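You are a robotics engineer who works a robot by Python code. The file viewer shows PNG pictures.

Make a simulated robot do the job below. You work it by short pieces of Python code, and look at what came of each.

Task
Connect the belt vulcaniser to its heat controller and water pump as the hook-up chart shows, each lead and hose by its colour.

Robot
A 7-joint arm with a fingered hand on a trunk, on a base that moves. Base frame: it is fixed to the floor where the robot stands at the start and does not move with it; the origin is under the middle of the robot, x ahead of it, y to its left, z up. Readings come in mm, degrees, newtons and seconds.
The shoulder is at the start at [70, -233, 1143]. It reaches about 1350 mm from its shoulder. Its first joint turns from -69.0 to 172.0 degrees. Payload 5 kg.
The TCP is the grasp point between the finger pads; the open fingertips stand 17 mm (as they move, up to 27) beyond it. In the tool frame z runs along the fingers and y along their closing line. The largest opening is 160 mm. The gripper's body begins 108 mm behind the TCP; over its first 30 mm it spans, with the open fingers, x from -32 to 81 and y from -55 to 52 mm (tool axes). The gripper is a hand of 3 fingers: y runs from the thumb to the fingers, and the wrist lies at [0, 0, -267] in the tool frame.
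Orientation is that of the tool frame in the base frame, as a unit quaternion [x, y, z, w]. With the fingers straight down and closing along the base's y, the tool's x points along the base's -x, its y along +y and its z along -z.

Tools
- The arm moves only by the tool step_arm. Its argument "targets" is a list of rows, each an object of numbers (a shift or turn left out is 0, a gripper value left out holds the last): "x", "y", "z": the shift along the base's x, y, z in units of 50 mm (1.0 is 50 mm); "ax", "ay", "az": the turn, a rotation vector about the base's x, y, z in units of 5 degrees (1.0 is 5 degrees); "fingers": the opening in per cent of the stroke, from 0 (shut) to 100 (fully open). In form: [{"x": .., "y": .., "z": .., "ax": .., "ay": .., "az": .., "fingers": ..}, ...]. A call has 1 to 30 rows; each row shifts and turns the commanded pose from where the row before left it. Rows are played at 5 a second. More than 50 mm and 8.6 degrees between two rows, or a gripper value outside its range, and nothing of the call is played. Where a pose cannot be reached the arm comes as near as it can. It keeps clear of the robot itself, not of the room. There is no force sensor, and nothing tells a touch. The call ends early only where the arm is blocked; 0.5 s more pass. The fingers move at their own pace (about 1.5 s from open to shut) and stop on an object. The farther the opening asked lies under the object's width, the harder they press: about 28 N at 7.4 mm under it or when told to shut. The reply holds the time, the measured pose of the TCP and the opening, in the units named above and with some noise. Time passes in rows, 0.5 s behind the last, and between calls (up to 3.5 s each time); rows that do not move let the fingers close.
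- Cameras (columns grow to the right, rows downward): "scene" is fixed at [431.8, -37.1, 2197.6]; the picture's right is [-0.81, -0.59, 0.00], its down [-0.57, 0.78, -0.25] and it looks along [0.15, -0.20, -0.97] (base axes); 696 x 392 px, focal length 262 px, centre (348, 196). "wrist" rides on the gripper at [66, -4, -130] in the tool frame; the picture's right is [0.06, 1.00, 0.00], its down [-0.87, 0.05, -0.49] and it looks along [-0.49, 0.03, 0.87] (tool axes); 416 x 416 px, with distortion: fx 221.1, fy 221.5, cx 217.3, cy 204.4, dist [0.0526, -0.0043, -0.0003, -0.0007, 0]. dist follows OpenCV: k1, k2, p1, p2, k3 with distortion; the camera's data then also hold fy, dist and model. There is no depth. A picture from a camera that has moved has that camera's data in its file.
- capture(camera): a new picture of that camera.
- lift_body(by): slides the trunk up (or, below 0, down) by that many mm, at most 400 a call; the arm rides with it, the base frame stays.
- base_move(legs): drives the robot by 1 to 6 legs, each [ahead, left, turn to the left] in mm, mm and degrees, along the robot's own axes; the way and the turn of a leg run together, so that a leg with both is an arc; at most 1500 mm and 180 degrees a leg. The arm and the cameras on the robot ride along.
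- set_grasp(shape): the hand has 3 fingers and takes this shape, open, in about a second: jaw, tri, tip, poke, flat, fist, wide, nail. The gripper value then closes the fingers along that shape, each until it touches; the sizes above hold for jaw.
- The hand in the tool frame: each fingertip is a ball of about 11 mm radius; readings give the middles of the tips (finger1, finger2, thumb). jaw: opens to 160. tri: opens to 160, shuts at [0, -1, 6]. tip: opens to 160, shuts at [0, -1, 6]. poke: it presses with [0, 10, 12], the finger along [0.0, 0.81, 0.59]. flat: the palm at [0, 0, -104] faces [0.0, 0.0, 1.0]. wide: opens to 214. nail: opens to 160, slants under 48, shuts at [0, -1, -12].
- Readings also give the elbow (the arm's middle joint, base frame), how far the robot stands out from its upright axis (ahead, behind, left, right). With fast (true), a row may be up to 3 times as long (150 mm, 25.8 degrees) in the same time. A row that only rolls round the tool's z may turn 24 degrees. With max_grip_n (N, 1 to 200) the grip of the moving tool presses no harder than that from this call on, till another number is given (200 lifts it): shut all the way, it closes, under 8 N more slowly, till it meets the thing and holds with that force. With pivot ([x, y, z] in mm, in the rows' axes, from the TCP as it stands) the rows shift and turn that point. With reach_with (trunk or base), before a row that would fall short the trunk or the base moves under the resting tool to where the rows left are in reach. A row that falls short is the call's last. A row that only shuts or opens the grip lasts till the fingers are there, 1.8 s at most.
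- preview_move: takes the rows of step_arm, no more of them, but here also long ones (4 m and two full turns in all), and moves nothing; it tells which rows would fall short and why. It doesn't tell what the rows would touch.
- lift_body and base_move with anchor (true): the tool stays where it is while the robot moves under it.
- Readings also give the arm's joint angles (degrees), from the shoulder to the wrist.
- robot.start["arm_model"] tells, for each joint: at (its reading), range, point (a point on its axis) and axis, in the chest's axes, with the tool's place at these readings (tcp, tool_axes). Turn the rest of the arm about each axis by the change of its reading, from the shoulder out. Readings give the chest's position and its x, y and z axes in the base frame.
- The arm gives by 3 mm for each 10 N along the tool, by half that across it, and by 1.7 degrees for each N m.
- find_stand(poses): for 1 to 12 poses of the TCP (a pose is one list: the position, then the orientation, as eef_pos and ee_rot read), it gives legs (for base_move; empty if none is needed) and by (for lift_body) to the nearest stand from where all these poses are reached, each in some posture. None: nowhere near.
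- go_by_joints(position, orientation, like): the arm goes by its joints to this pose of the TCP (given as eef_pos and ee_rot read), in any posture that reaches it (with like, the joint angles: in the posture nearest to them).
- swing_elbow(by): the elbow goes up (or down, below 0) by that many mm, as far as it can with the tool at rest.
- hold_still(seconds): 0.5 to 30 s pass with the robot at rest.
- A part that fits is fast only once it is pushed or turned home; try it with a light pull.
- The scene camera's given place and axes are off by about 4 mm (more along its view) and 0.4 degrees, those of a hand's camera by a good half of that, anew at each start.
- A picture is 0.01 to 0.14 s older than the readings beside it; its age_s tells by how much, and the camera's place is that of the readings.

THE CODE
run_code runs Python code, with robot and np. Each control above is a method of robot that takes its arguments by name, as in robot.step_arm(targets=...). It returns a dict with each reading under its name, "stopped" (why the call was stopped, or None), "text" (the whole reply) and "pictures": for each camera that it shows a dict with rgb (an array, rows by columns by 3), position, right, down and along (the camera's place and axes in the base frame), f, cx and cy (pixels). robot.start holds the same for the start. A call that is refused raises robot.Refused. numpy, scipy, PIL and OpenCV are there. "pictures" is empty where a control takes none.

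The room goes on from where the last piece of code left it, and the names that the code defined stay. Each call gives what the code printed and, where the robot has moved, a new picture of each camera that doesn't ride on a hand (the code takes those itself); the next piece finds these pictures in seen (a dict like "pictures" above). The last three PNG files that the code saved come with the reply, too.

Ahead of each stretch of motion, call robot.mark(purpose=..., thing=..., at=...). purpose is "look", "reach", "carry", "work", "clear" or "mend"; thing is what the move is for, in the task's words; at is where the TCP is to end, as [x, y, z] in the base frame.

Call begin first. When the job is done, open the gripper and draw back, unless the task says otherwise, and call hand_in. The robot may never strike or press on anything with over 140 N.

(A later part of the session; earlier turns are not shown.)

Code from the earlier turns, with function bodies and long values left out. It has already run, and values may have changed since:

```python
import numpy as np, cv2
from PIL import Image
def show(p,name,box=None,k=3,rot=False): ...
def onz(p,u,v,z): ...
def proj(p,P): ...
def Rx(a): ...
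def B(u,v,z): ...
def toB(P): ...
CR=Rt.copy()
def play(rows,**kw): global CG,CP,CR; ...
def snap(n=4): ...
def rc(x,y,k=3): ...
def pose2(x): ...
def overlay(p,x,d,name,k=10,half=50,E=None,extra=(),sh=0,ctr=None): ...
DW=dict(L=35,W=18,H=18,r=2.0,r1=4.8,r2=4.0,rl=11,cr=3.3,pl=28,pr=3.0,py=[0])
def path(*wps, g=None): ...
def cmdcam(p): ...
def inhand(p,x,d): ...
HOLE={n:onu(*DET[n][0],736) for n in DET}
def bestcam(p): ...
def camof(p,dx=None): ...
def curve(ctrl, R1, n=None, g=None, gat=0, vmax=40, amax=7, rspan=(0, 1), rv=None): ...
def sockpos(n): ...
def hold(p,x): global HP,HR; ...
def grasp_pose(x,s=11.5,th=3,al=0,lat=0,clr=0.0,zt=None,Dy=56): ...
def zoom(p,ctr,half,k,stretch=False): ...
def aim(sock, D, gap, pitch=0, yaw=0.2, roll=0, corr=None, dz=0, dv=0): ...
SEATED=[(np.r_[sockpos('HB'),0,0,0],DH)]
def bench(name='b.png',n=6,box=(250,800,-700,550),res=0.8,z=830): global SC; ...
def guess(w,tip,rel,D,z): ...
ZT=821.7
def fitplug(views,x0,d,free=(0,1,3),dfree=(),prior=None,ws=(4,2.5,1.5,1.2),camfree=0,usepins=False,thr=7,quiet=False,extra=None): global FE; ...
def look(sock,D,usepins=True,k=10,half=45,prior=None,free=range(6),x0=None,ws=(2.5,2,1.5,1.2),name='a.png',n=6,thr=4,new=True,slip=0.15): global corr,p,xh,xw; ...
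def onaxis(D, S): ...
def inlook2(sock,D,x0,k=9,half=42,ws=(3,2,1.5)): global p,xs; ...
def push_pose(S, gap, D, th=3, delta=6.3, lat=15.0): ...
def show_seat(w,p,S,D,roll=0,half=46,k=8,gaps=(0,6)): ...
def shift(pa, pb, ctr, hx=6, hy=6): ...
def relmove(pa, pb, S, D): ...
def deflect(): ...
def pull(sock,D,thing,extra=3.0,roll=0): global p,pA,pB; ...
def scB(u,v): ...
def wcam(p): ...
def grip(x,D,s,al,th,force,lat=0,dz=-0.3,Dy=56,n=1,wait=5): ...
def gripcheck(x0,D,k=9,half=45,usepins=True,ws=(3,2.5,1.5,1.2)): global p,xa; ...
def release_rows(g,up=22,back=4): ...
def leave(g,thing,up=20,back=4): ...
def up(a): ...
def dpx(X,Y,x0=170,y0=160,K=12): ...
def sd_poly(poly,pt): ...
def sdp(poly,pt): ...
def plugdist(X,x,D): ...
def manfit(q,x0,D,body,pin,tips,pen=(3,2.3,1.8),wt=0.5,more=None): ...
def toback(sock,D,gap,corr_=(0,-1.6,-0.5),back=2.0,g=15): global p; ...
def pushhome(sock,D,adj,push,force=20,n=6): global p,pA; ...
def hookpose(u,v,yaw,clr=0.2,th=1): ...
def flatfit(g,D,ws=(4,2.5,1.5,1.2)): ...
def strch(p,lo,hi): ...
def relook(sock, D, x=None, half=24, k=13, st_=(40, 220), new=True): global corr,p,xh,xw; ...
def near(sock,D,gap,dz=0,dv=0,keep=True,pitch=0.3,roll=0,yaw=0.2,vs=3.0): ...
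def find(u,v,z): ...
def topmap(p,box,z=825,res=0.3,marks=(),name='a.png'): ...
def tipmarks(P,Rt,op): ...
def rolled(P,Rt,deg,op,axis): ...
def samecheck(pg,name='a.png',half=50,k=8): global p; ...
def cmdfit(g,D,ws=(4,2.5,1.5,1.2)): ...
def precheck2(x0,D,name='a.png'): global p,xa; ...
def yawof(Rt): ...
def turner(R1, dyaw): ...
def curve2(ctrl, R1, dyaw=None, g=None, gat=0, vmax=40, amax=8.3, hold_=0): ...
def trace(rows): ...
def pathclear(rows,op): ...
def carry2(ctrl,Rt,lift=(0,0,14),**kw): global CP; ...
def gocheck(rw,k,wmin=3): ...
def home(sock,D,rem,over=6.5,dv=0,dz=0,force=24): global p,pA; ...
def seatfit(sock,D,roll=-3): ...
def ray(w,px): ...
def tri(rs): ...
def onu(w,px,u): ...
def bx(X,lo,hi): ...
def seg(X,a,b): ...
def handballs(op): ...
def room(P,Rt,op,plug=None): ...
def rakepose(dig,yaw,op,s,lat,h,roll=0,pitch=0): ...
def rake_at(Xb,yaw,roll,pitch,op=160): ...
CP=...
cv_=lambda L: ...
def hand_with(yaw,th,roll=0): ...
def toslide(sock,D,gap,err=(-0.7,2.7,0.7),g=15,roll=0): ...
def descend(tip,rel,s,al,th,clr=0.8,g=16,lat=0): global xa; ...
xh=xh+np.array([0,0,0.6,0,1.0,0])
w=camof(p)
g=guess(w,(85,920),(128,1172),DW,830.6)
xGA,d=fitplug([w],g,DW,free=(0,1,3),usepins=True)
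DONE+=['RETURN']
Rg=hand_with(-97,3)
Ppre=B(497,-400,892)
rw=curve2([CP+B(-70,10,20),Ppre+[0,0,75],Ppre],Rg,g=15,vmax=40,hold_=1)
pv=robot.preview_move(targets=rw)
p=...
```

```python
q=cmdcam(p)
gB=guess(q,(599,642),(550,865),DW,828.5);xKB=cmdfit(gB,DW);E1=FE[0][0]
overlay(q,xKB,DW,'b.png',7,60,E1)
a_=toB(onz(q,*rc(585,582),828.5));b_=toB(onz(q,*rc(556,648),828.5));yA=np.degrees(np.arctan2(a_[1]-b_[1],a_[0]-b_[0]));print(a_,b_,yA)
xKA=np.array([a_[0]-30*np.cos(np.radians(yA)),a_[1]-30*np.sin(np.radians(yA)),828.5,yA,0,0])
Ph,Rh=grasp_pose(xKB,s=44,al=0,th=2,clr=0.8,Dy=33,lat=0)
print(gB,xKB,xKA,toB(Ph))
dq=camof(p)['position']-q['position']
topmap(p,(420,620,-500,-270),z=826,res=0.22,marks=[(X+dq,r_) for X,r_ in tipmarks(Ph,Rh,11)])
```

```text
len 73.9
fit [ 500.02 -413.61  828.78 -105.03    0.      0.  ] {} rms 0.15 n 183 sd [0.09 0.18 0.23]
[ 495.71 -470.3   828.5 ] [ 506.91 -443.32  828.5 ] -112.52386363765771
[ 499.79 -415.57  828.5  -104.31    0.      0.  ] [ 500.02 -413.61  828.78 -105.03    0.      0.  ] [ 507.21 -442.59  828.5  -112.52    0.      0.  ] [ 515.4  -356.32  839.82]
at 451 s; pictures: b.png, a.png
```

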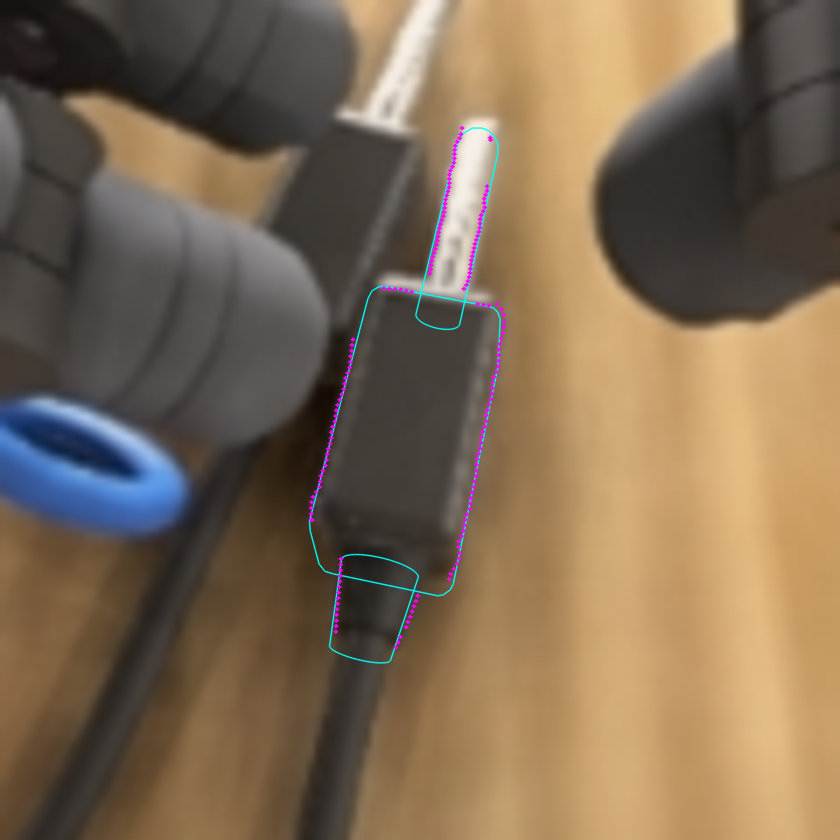

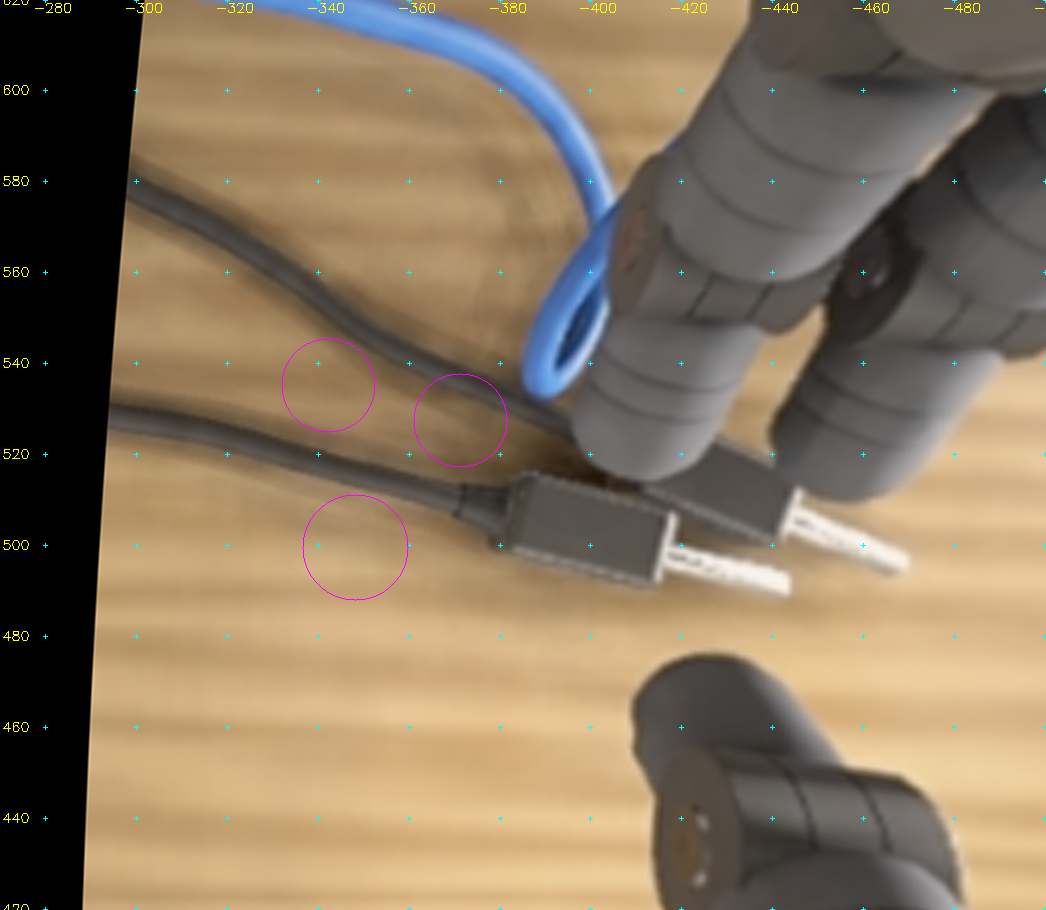

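```python
Ph,Rh=grasp_pose(xKB,s=49,al=0,th=1,clr=1.0,Dy=33,lat=-1.2)
Ph[2]-=1.2
robot.mark(purpose='work',thing='draw the nearer black plug away from its twin',at=(Ph+B(-53,18,0)).tolist())
rw=curve([Ph+B(-2,0,45),Ph+B(-1,0,20),Ph],Rh,g=7,vmax=16)
r=play(rw);print(r['fingertips'])
p=snap(6);tp=np.array(r['fingertips'])@p['R'].T+p['pos'];print(toB(tp).round(1))
show(p,'b.png',k=3,rot=True)
```

```text
t 452.4 stopped None B [ 516.29 -346.76  838.4 ] w 11.1 q [67.6, 73.2, -103.3, 98.7, -57.3, -12.1, 138.8] elbB [ 238. -553. 1440.]
   err B [ 0.77  4.52 -0.16] rot [-0.03  0.18 -0.02] chest [-83.6, 181.9, 1524.1]
[[14.6, 15.9, 7.2], [-14.4, 15.8, 7.1], [0.4, -17.3, 4.6]]
   cam in tool(meas) [  64.8    -4.79 -131.03]  (cmd) [  69.54   -4.82 -130.87]
[[ 535.4 -336.9  830.9]
 [ 527.8 -364.9  831.5]
 [ 499.6 -342.   833.8]]
at 452 s; pictures: scene, b.png
```

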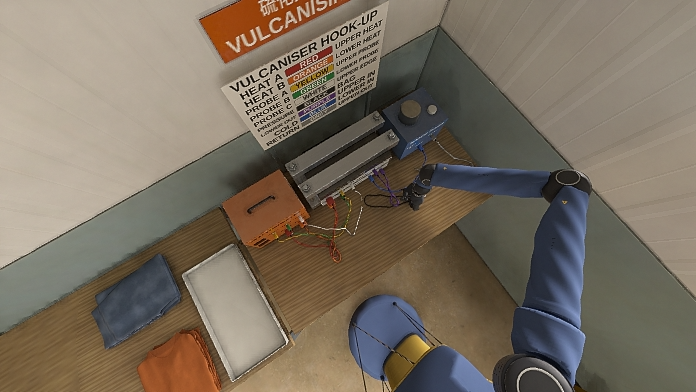

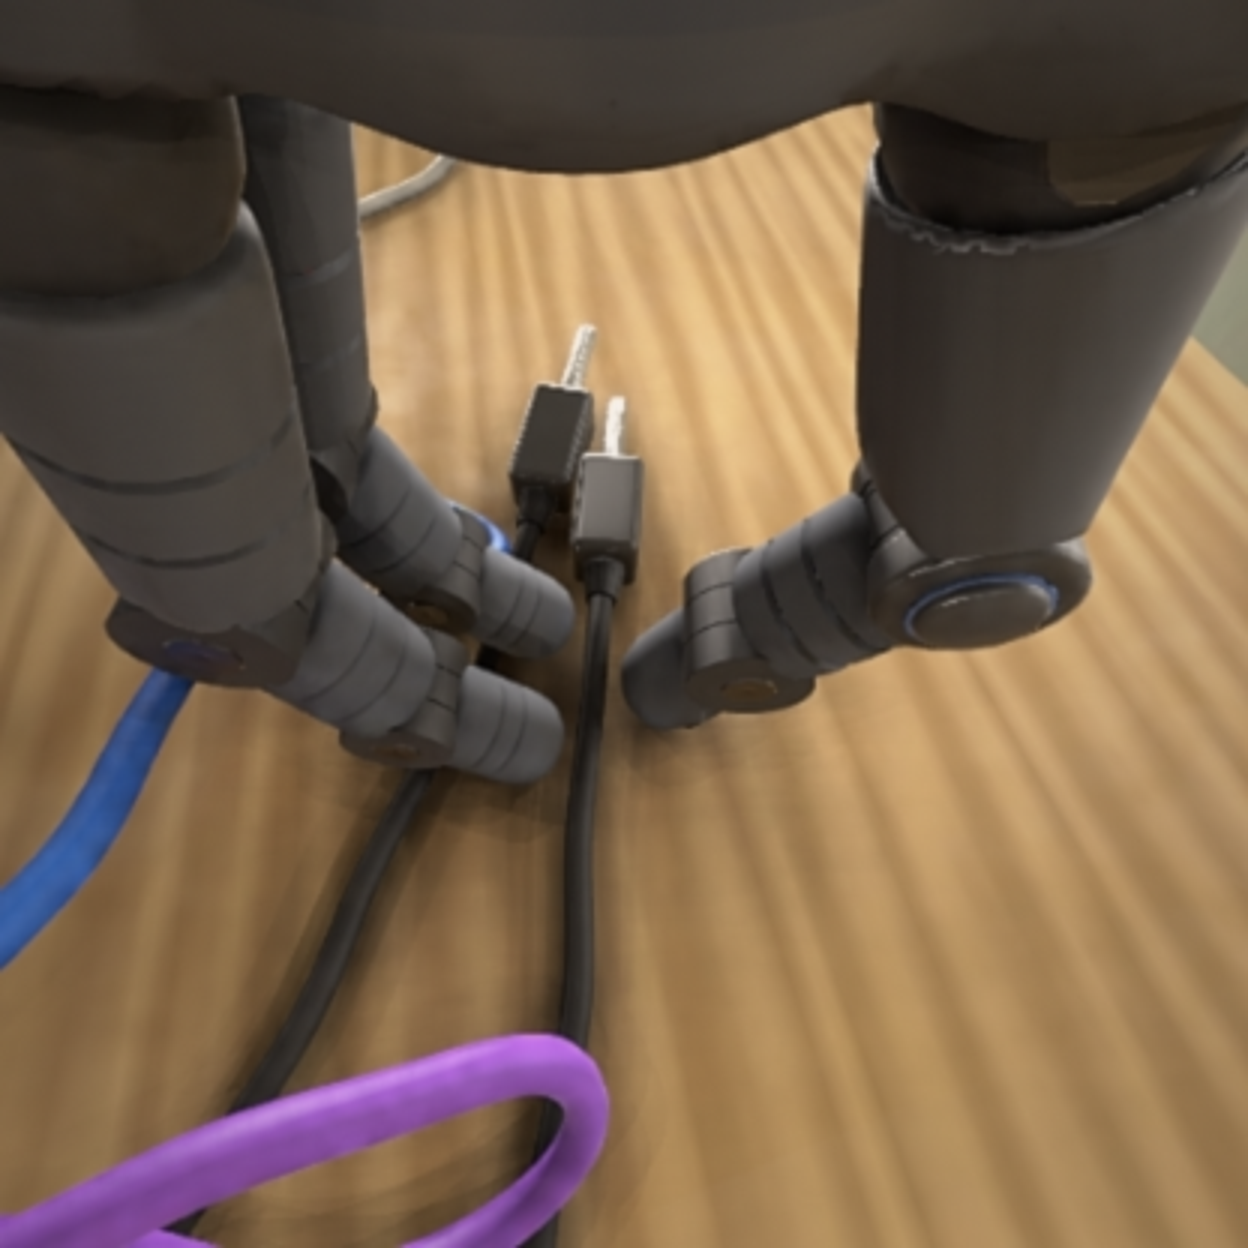

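```python
r=play(path((CP+B(-3,1,1.5),CR,1),(CP+B(-57,16,1.5),CR,6)));print(r['fingertips'])
p=snap(8);show(p,'b.png',k=3,rot=True)
```

```text
t 454.2 stopped None B [ 459.53 -331.95  842.5 ] w 11.0 q [66.3, 76.2, -104.5, 106.1, -55.9, -16.0, 141.8] elbB [ 214. -568. 1450.]
   err B [1.02 3.33 2.44] rot [-0.03  0.18 -0.02] chest [-84.8, 180.5, 1528.0]
[[14.6, 15.9, 7.2], [-14.4, 15.8, 7.1], [0.4, -17.3, 4.6]]
   cam in tool(meas) [  65.9    -4.33 -129.45]  (cmd) [  69.51   -3.82 -131.87]
at 454 s; pictures: scene, b.png
```

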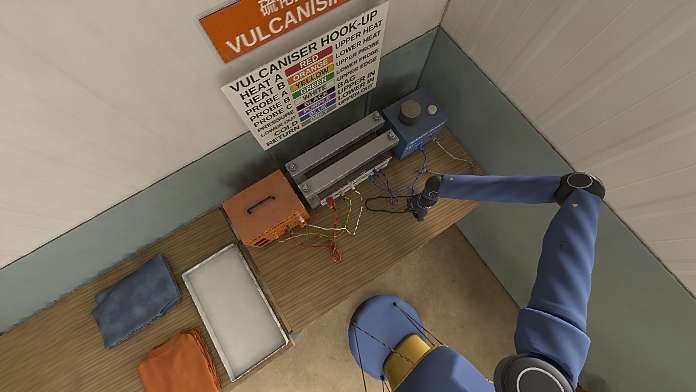

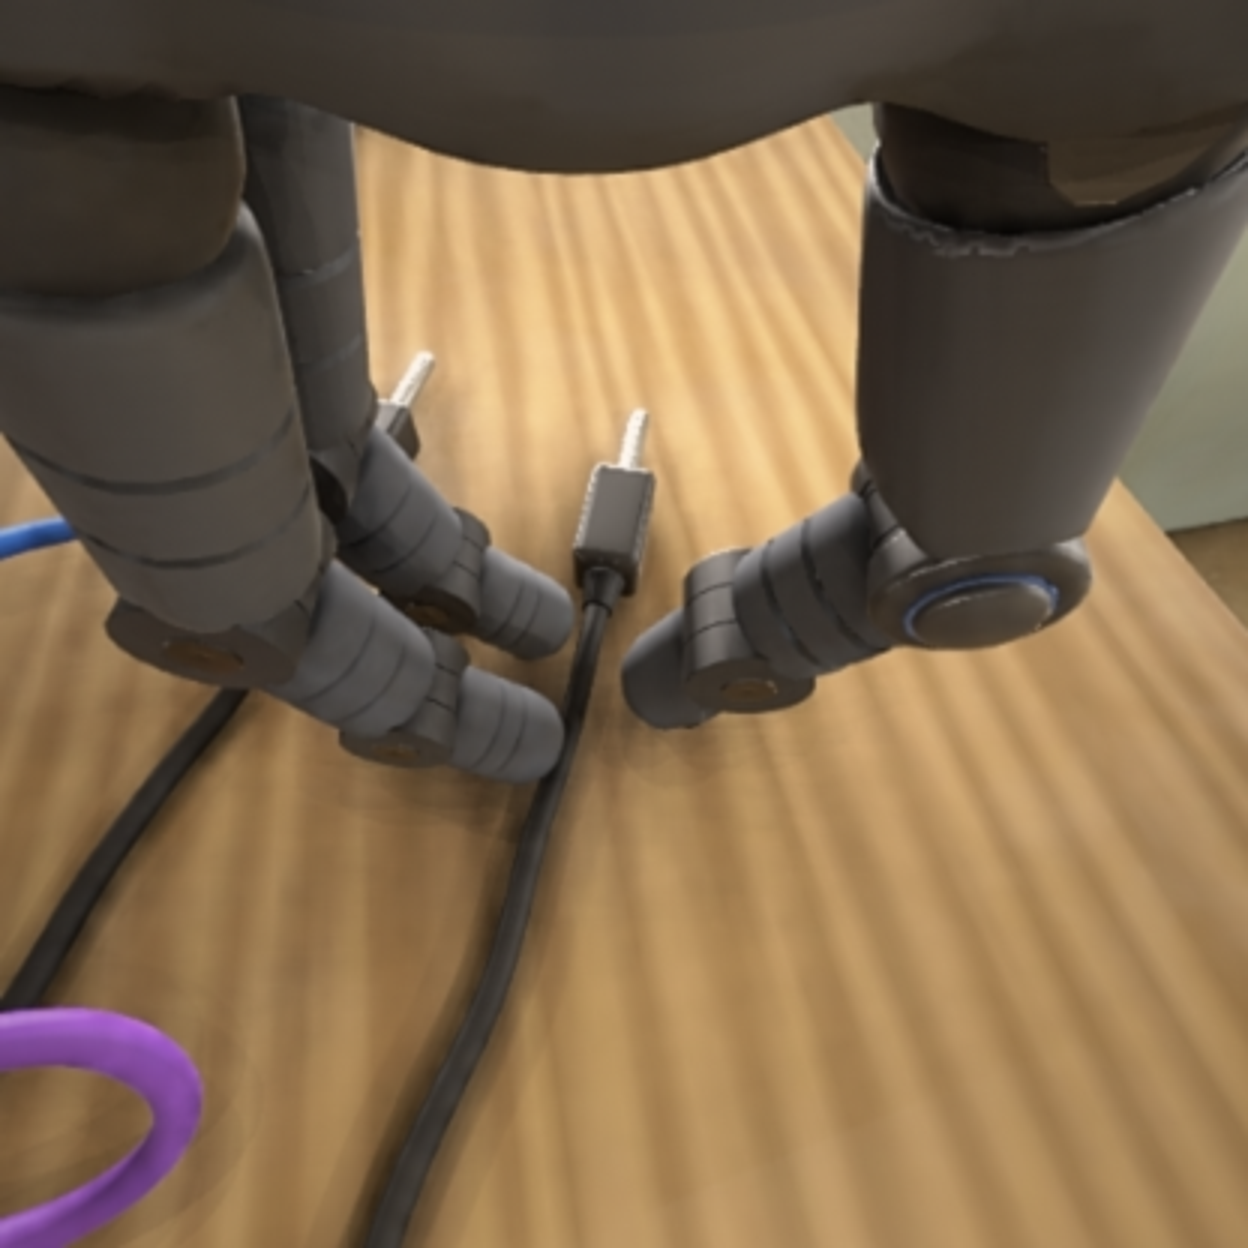

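```python
q=cmdcam(p);g=guess(q,(640,411),(598,612),DW,828.5);xa=cmdfit(g,DW);print(g,xa);overlay(q,xa,DW,'b.png',7,50,FE[0][0])
xa[:2]=(xa[:2]+g[:2])/2
Pg,Rg=grasp_pose(xa,s=11.7,al=8,th=4.5,clr=0.0,Dy=38);print(toB(Pg-CP))
if np.linalg.norm(xa[:2]-g[:2])<2:
    robot.mark(purpose='reach',thing='black hose plug',at=Pg.tolist())
    r=play([dict(fingers=16,z=0.04),{}]+curve([CP+(Pg-CP)*0.5+[0,0,1],Pg-[0,0,2]],Rg,vmax=12))
    precheck2(xa,DW);print(xa)
```

```text
len 73.6
fit [ 438.   -394.23  828.63 -112.12    0.      0.  ] {} rms 0.15 n 159 sd [0.09 0.18 0.26]
[ 437.19 -396.07  828.5  -111.68    0.      0.  ] [ 438.   -394.23  828.63 -112.12    0.      0.  ]
[-12.64 -36.72  -0.21]
t 455.8 stopped None B [ 447.49 -369.26  841.4 ] w 24.6 q [65.9, 77.5, -104.4, 105.0, -58.1, -16.4, 139.7] elbB [ 199. -574. 1454.]
   err B [1.62 2.75 1.55] rot [ 0.3   0.51 -0.18] chest [-84.6, 180.3, 1528.0]
   cam in tool(meas) [  64.91   -4.85 -130.24]  (cmd) [  67.45   -2.51 -132.27]
fit [ 436.43 -393.05  828.72 -115.61    0.      0.  ] {} rms 0.19 n 152 sd [0.09 0.14 0.24]
   tips in plug frame [[-41.6, 18.9, 2.6], [-12.8, 25.0, 5.2], [-17.3, -25.1, 7.0]]
[ 436.43 -393.05  828.72 -115.61    0.      0.  ]
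at 456 s; pictures: scene, b.png, a.png
```

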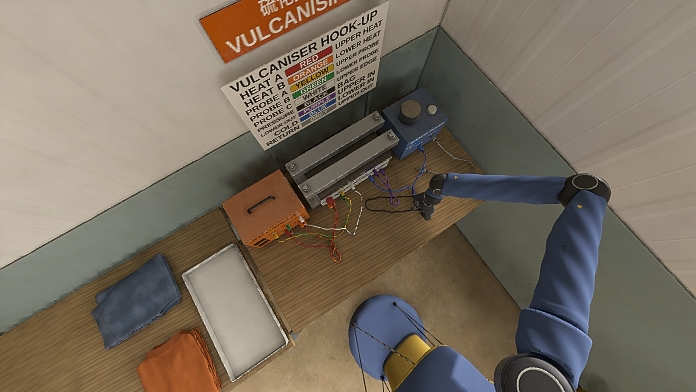

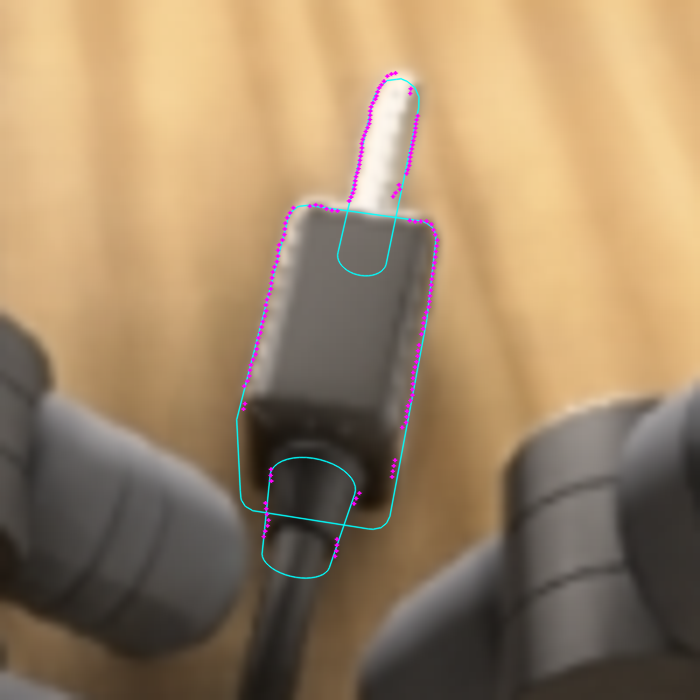

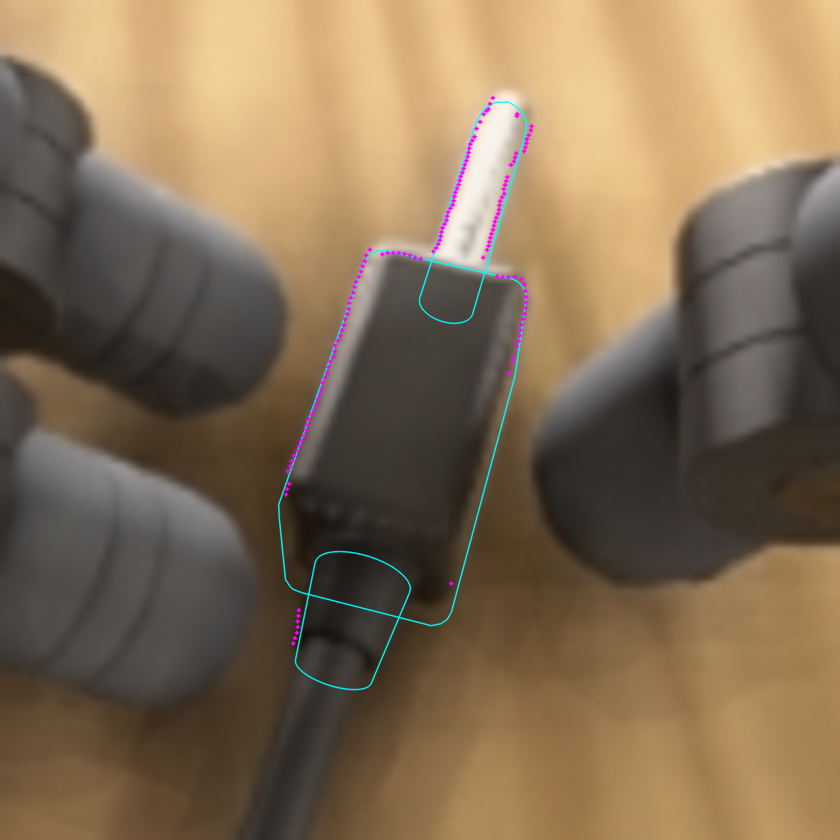

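```python
xa=xa+np.r_[1.6*np.cos(np.radians(xa[3])),1.6*np.sin(np.radians(xa[3])),0,0,0,0]
grip(xa,DW,s=11.5,al=8,th=4.5,force=18,dz=-2.8,Dy=38)
p=snap(10);pg=p;q=cmdcam(p);c=proj(q,pose2(xa)[0]+pose2(xa)[1]@[-8,0,0])[0]
q2=dict(q);q2['f32']=255*(q['f32']/255)**0.55;q2['rgb']=q2['f32'].clip(0,255).astype(np.uint8)
xa[2]=ZT+DW['H0']/2-(bestcam(p)[0]-q['position'])[2];inhand(p,xa,DW)
Image.fromarray(np.hstack([overlay(q2,xa,DW,None,9,50,None,ctr=c),zoom(q2,c,50,9)])).save('a.png')
```

```text
adjust [-0.55 -0.07 -2.8 ] 3.5
t 458.1 stopped None B [ 446.73 -369.23  840.  ] w 10.0 q [65.5, 77.4, -104.1, 104.7, -58.1, -16.2, 143.0] elbB [ 201. -573. 1455.]
   err B [1.41 2.84 2.95] rot [ 0.26  0.37 -0.27] chest [-84.8, 180.7, 1528.1]
[[14.9, 14.6, 5.6], [-13.9, 15.4, 6.1], [-0.4, -17.2, 4.9]]
   cam in tool(meas) [  65.48   -4.32 -128.74]  (cmd) [  68.08   -2.59 -132.11]
   tips in plug frame [[-40.7, 11.3, 2.0], [-12.3, 16.1, 3.7], [-21.2, -18.0, 4.2]]
at 458 s; pictures: scene, a.png
```

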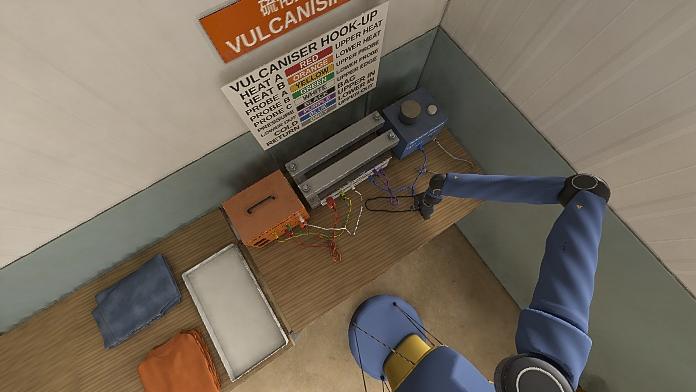

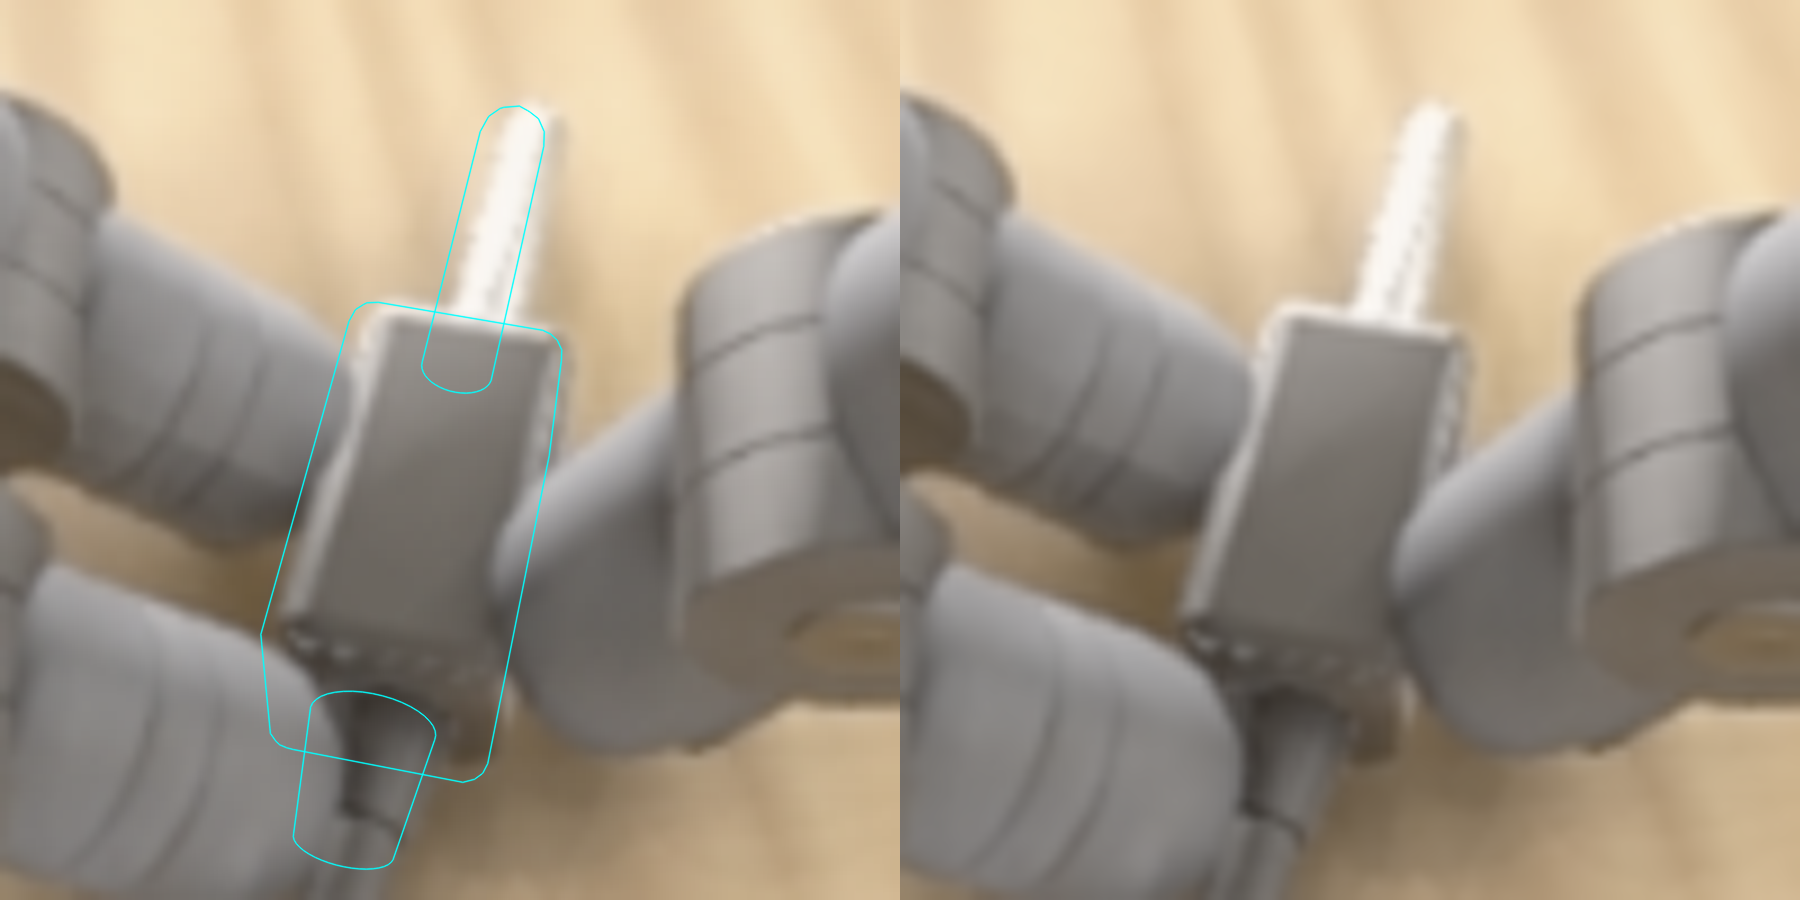

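```python
yr=np.radians(xa[3]-90);xa=xa+np.r_[1.25*np.cos(yr),1.25*np.sin(yr),0,0,0,0];hold(p,xa);inhand(p,xa,DW)
P1,R1=aim('BAG',DW,10,pitch=-0.5,roll=0,corr=np.array([0,3,1.0,0,0,0]),dz=0.3)
rw=carry2([CP+B(-15,20,60),B(440,-220,960),P1+B(-110,0,0),P1],R1,vmax=34,hold_=0)
print(len(rw),toB(P1),[min(list(room(a,b,12).values())[:6]) for a,b in trace(rw)]);print([(toB(a).round(0).tolist(),round(yawof(b))) for a,b in trace(rw)])
pv=robot.preview_move(targets=rw);print(pv['text'])
if pv['text'].startswith('every row'):
    robot.mark(purpose='carry',thing='black hose to BAG',at=P1.tolist())
    if gocheck(rw,3):
        look('BAG',DW,k=9,half=50);show(p,'b.png',k=2,rot=True)
```

```text
tips in plug frame [[-40.7, 12.6, 2.0], [-12.3, 17.4, 3.7], [-21.2, -16.8, 4.2]]
19 [ 673.96 -189.14 1004.49] [109.5, 111.6, 113.6, 115.0, 116.0, 118.5, 122.9, 123.6, 123.8, 127.0, 133.8, 136.6, 121.8, 107.0, 95.4, 79.0, 64.7, 54.1, 41.0]
[([445.0, -372.0, 842.0], -108), ([445.0, -372.0, 846.0], -108), ([445.0, -372.0, 851.0], -108), ([442.0, -365.0, 862.0], -103), ([441.0, -354.0, 875.0], -95), ([441.0, -338.0, 889.0], -87), ([445.0, -319.0, 904.0], -78), ([452.0, -299.0, 919.0], -70), ([464.0, -277.0, 934.0], -62), ([480.0, -257.0, 948.0], -54), ([500.0, -238.0, 962.0], -46), ([523.0, -223.0, 974.0], -37), ([548.0, -211.0, 984.0], -29), ([574.0, -202.0, 992.0], -21), ([599.0, -196.0, 997.0], -13), ([623.0, -192.0, 1001.0], -5), ([643.0, -190.0, 1003.0], 4), ([661.0, -189.0, 1004.0], 8), ([674.0, -189.0, 1004.0], 8)]
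every row is in reach
fingertips at the last pose, as now bent (base frame): [[554.0, -396.0, 999.0], [584.0, -402.0, 1000.0], [562.0, -430.0, 1002.0]]
t 459.2 stopped None B [ 446.77 -367.93  852.7 ] w 10.0 q [66.1, 78.0, -103.4, 105.7, -59.5, -16.0, 143.4] elbB [ 199. -576. 1460.]
   err B [1.45 4.14 1.65] rot [ 0.25  0.54 -0.23] chest [-84.7, 180.4, 1528.0]
[[14.9, 14.6, 5.6], [-14.6, 15.5, 7.3], [-0.4, -17.2, 4.9]]
t 462.8 stopped None B [ 674.73 -184.31 1004.9 ] w 9.9 q [84.3, 59.7, -100.9, 97.1, -72.3, -8.4, 39.6] elbB [ 355. -471. 1491.]
   err B [0.76 4.83 0.41] rot [-0.38 -0.01 -0.4 ] chest [-81.4, 181.7, 1524.4]
[[14.9, 14.6, 5.6], [-14.6, 15.5, 7.3], [0.7, -16.0, 4.2]]
   cam in tool(meas) [  64.59   -5.04 -129.95]  (cmd) [  63.03    0.97 -130.39]
fit [ 698.47 -189.29  996.74   -1.41    1.36    2.95] {} rms 0.18 n 146 sd [0.17 0.1  0.31 0.21 0.82 1.36]
   tips in plug frame [[-41.2, 11.5, 1.4], [-12.2, 17.3, 0.7], [-22.1, -16.1, 5.0]]
   moved in hand [ 0.23 -0.03  1.37 -1.61  1.86  2.95] tip [ 0.22 -0.88  2.34]
plane [737.65  -2.79] chi 0.36
   holes seen ['UOUT'] [ 0.4  -0.04  0.22 -0.04 -0.09  0.06]
   world plug [ 700.89 -184.99  997.36   -1.72    1.41    2.55] tip-sock [-7.3   0.27  2.26] face-sock [-37.28   1.17   1.52]
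at 463 s; pictures: scene, a.png, b.png
```

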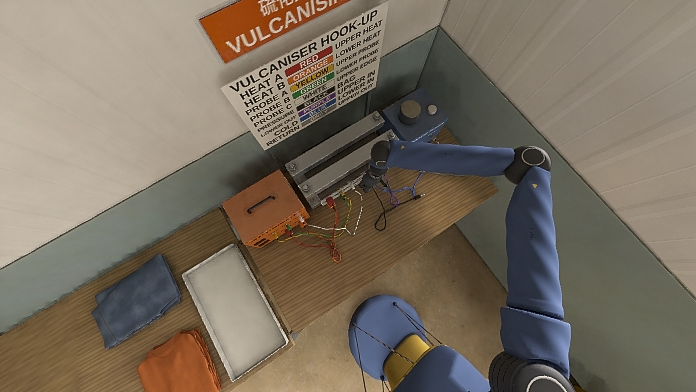

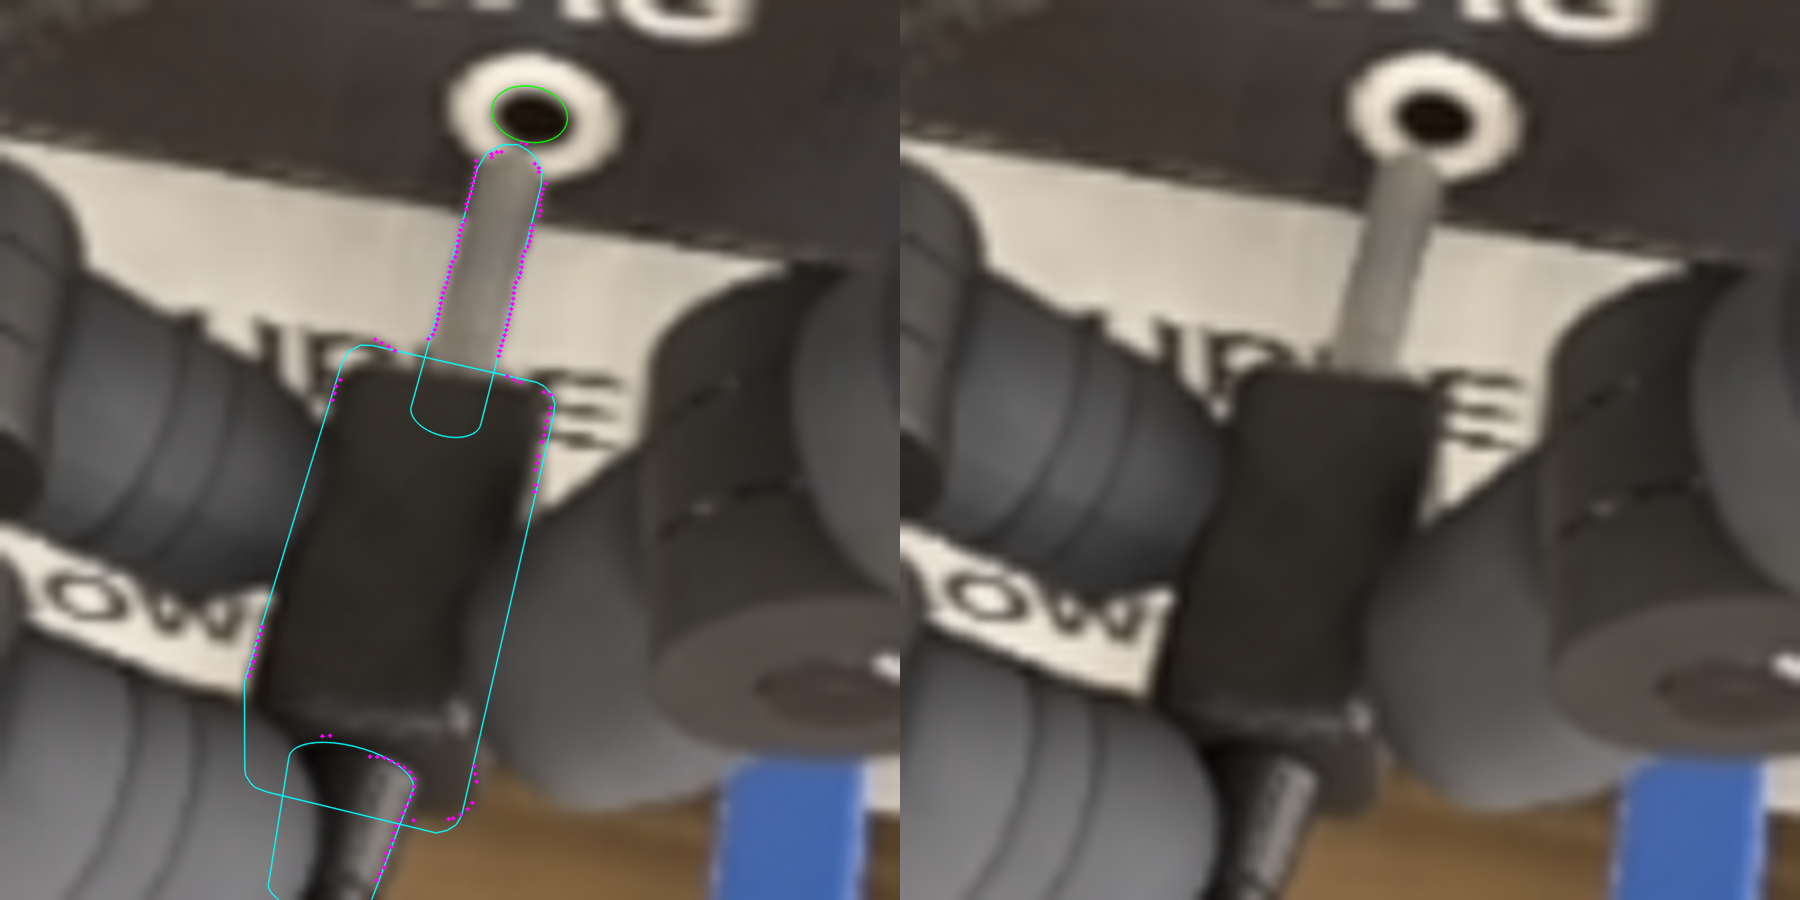

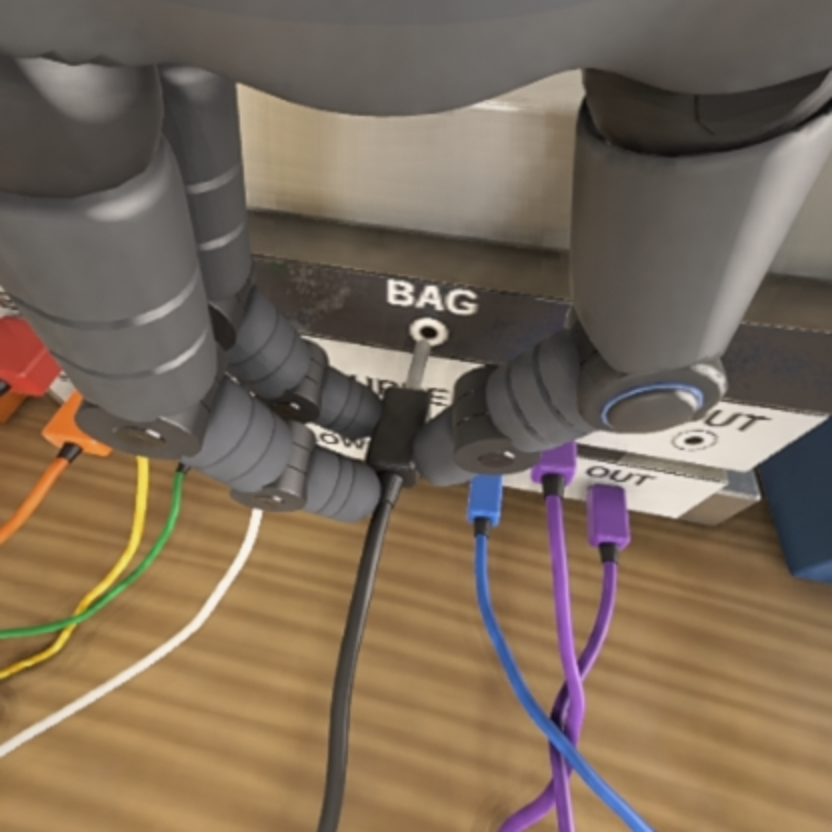

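```python
xh=xh+np.array([0,0.1,-1.0,0.2,-1.0,-4]);HOLE['BAG']=HOLE['BAG']+[0,-0.3,-0.4]
robot.mark(purpose='work',thing='black hose into BAG',at=(CP+B(37,0,-1)).tolist())
near('BAG',DW,1.2,dz=0.2,keep=False,pitch=0.3,roll=xh[5],yaw=0.2)
relook('BAG',DW,half=30,k=12,st_=(0,200))
```

```text
move [ 6.09 -2.28 -0.86]
t 463.9 stopped None B [ 681.04 -187.69 1005.  ] w 9.9 q [84.2, 59.5, -100.9, 96.0, -72.0, -7.9, 37.0] elbB [ 361. -465. 1486.]
   err B [0.98 3.73 1.36] rot [-0.33 -0.04 -0.07] chest [-81.9, 181.6, 1524.4]
[[14.9, 14.6, 5.6], [-14.6, 15.5, 7.3], [0.7, -16.0, 4.2]]
   cam in tool(meas) [  67.17   -4.81 -129.59]  (cmd) [  65.46   -0.48 -130.92]
   holes [] corr [0.73 3.1  0.9 ] tip-sock [-2.89 -1.24  0.46] [ 0.13  0.25 -1.37]
at 464 s; pictures: scene, a.png
```

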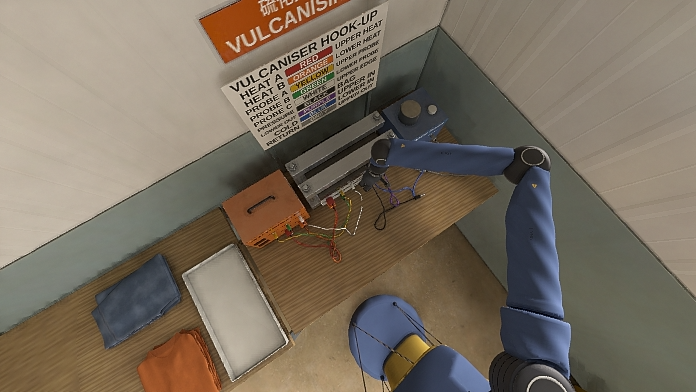

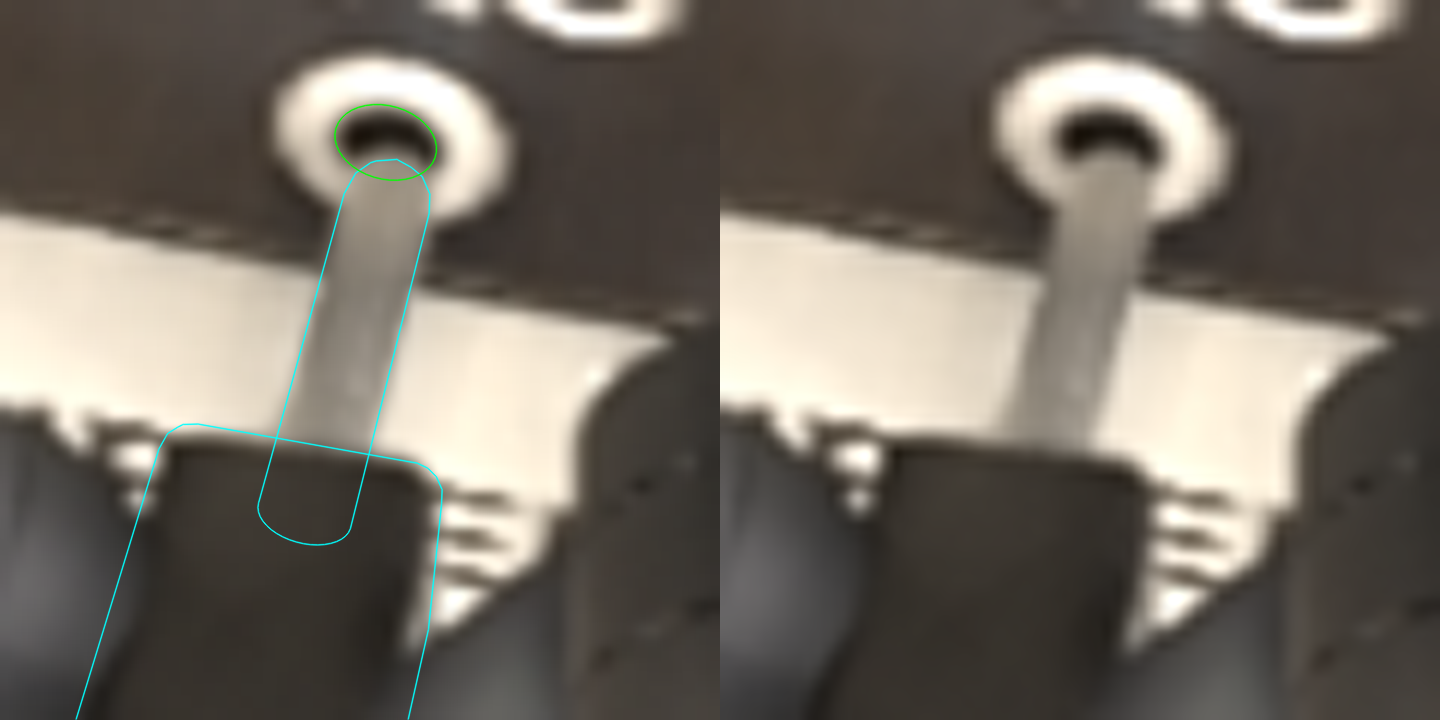

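```python
r=play(path((CP+B(1.5,0.8,-0.5),CR,1),(CP+B(9.5,0.8,-0.5),CR,3)));print(r['fingertips'])
relook('BAG',DW,half=30,k=12,st_=(0,200));print(deflect())
```

```text
t 465.1 stopped None B [ 690.64 -186.5  1004.5 ] w 9.9 q [84.2, 58.8, -100.7, 94.5, -72.0, -7.6, 36.3] elbB [ 364. -463. 1487.]
   err B [1.09 4.12 1.36] rot [-0.33 -0.04 -0.07] chest [-81.8, 181.8, 1524.4]
[[14.5, 14.4, 6.5], [-14.6, 15.5, 7.3], [0.7, -16.0, 4.2]]
   cam in tool(meas) [  66.09   -4.69 -129.32]  (cmd) [  64.21    0.01 -130.64]
plane [737.65  -2.8 ] chi 0.36
   holes ['UOUT'] corr [1.48 3.73 0.86] tip-sock [ 7.36 -0.09 -0.45] [ 0.15  0.31 -1.36]
1.4670021932400563
at 465 s; pictures: scene, a.png
```

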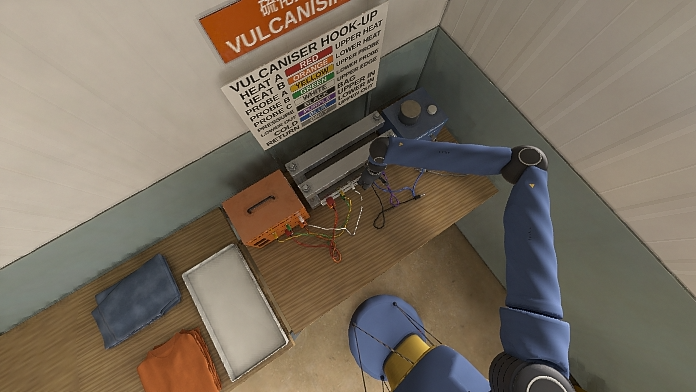

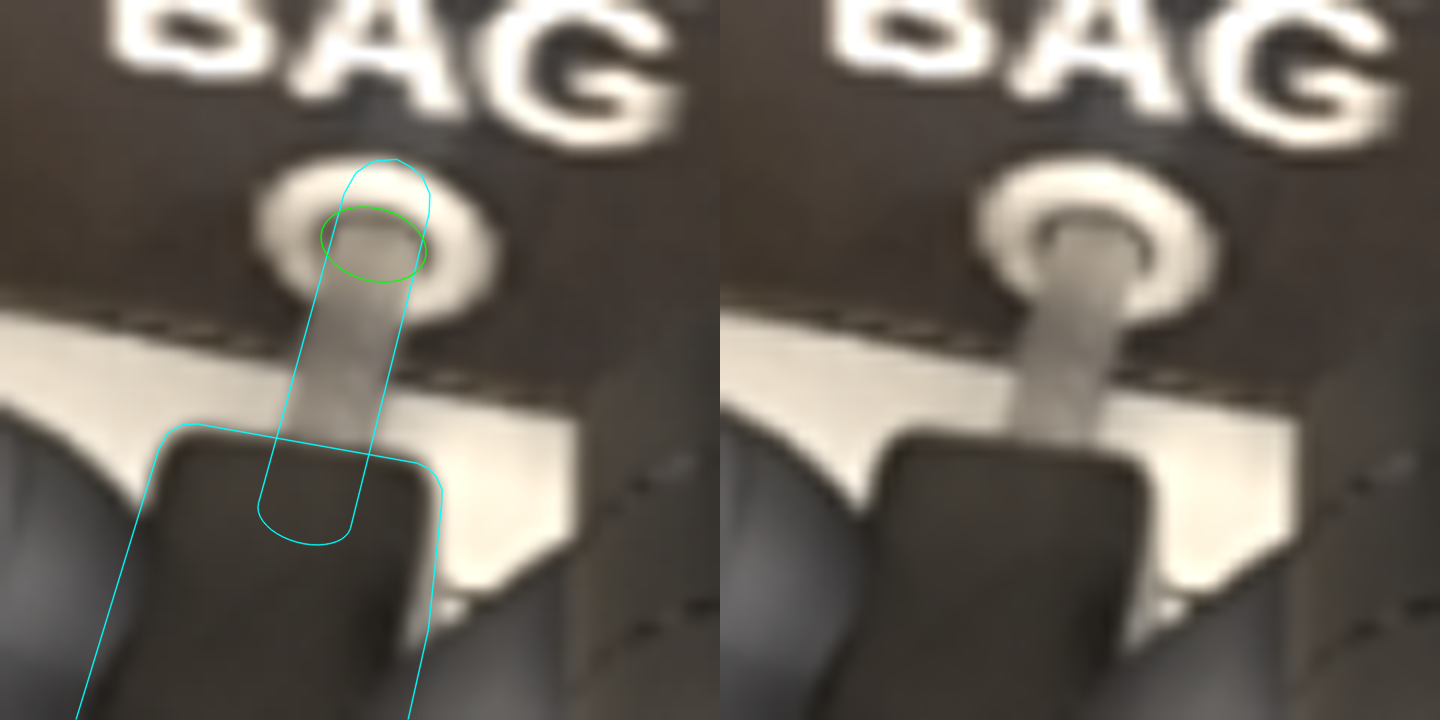

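```python
home('BAG',DW,22.8,dv=0,dz=0.2,over=7);seatfit('BAG',DW,-3)
```

```text
t 467.4 stopped None B [ 714.03 -187.25 1006.4 ] w 9.1 q [84.2, 56.5, -100.9, 89.5, -72.2, -5.7, 34.0] elbB [ 382. -445. 1489.]
   err B [-5.33  3.37  3.06] rot [-0.24  0.93 -0.07] chest [-85.8, 182.7, 1529.0]
[[14.5, 14.4, 6.5], [-14.6, 15.5, 7.3], [-0.2, -15.9, 3.8]]
   cam in tool(meas) [  67.41   -3.18 -129.8 ]  (cmd) [  69.69    1.27 -134.33]
plane [737.67  -2.91] chi 0.35
   deflect -3.583147293434011 ['UOUT']
fit [ 739.29 -186.13  995.97    0.9     7.12   -5.88] {} rms 0.14 n 61 sd [0.26 0.27 0.29 0.53 1.93 1.79]
   face-sock [1.08 0.02 0.15] [ 0.9   7.12 -5.88] (0.8, 99)
at 467 s; pictures: scene, a.png
```

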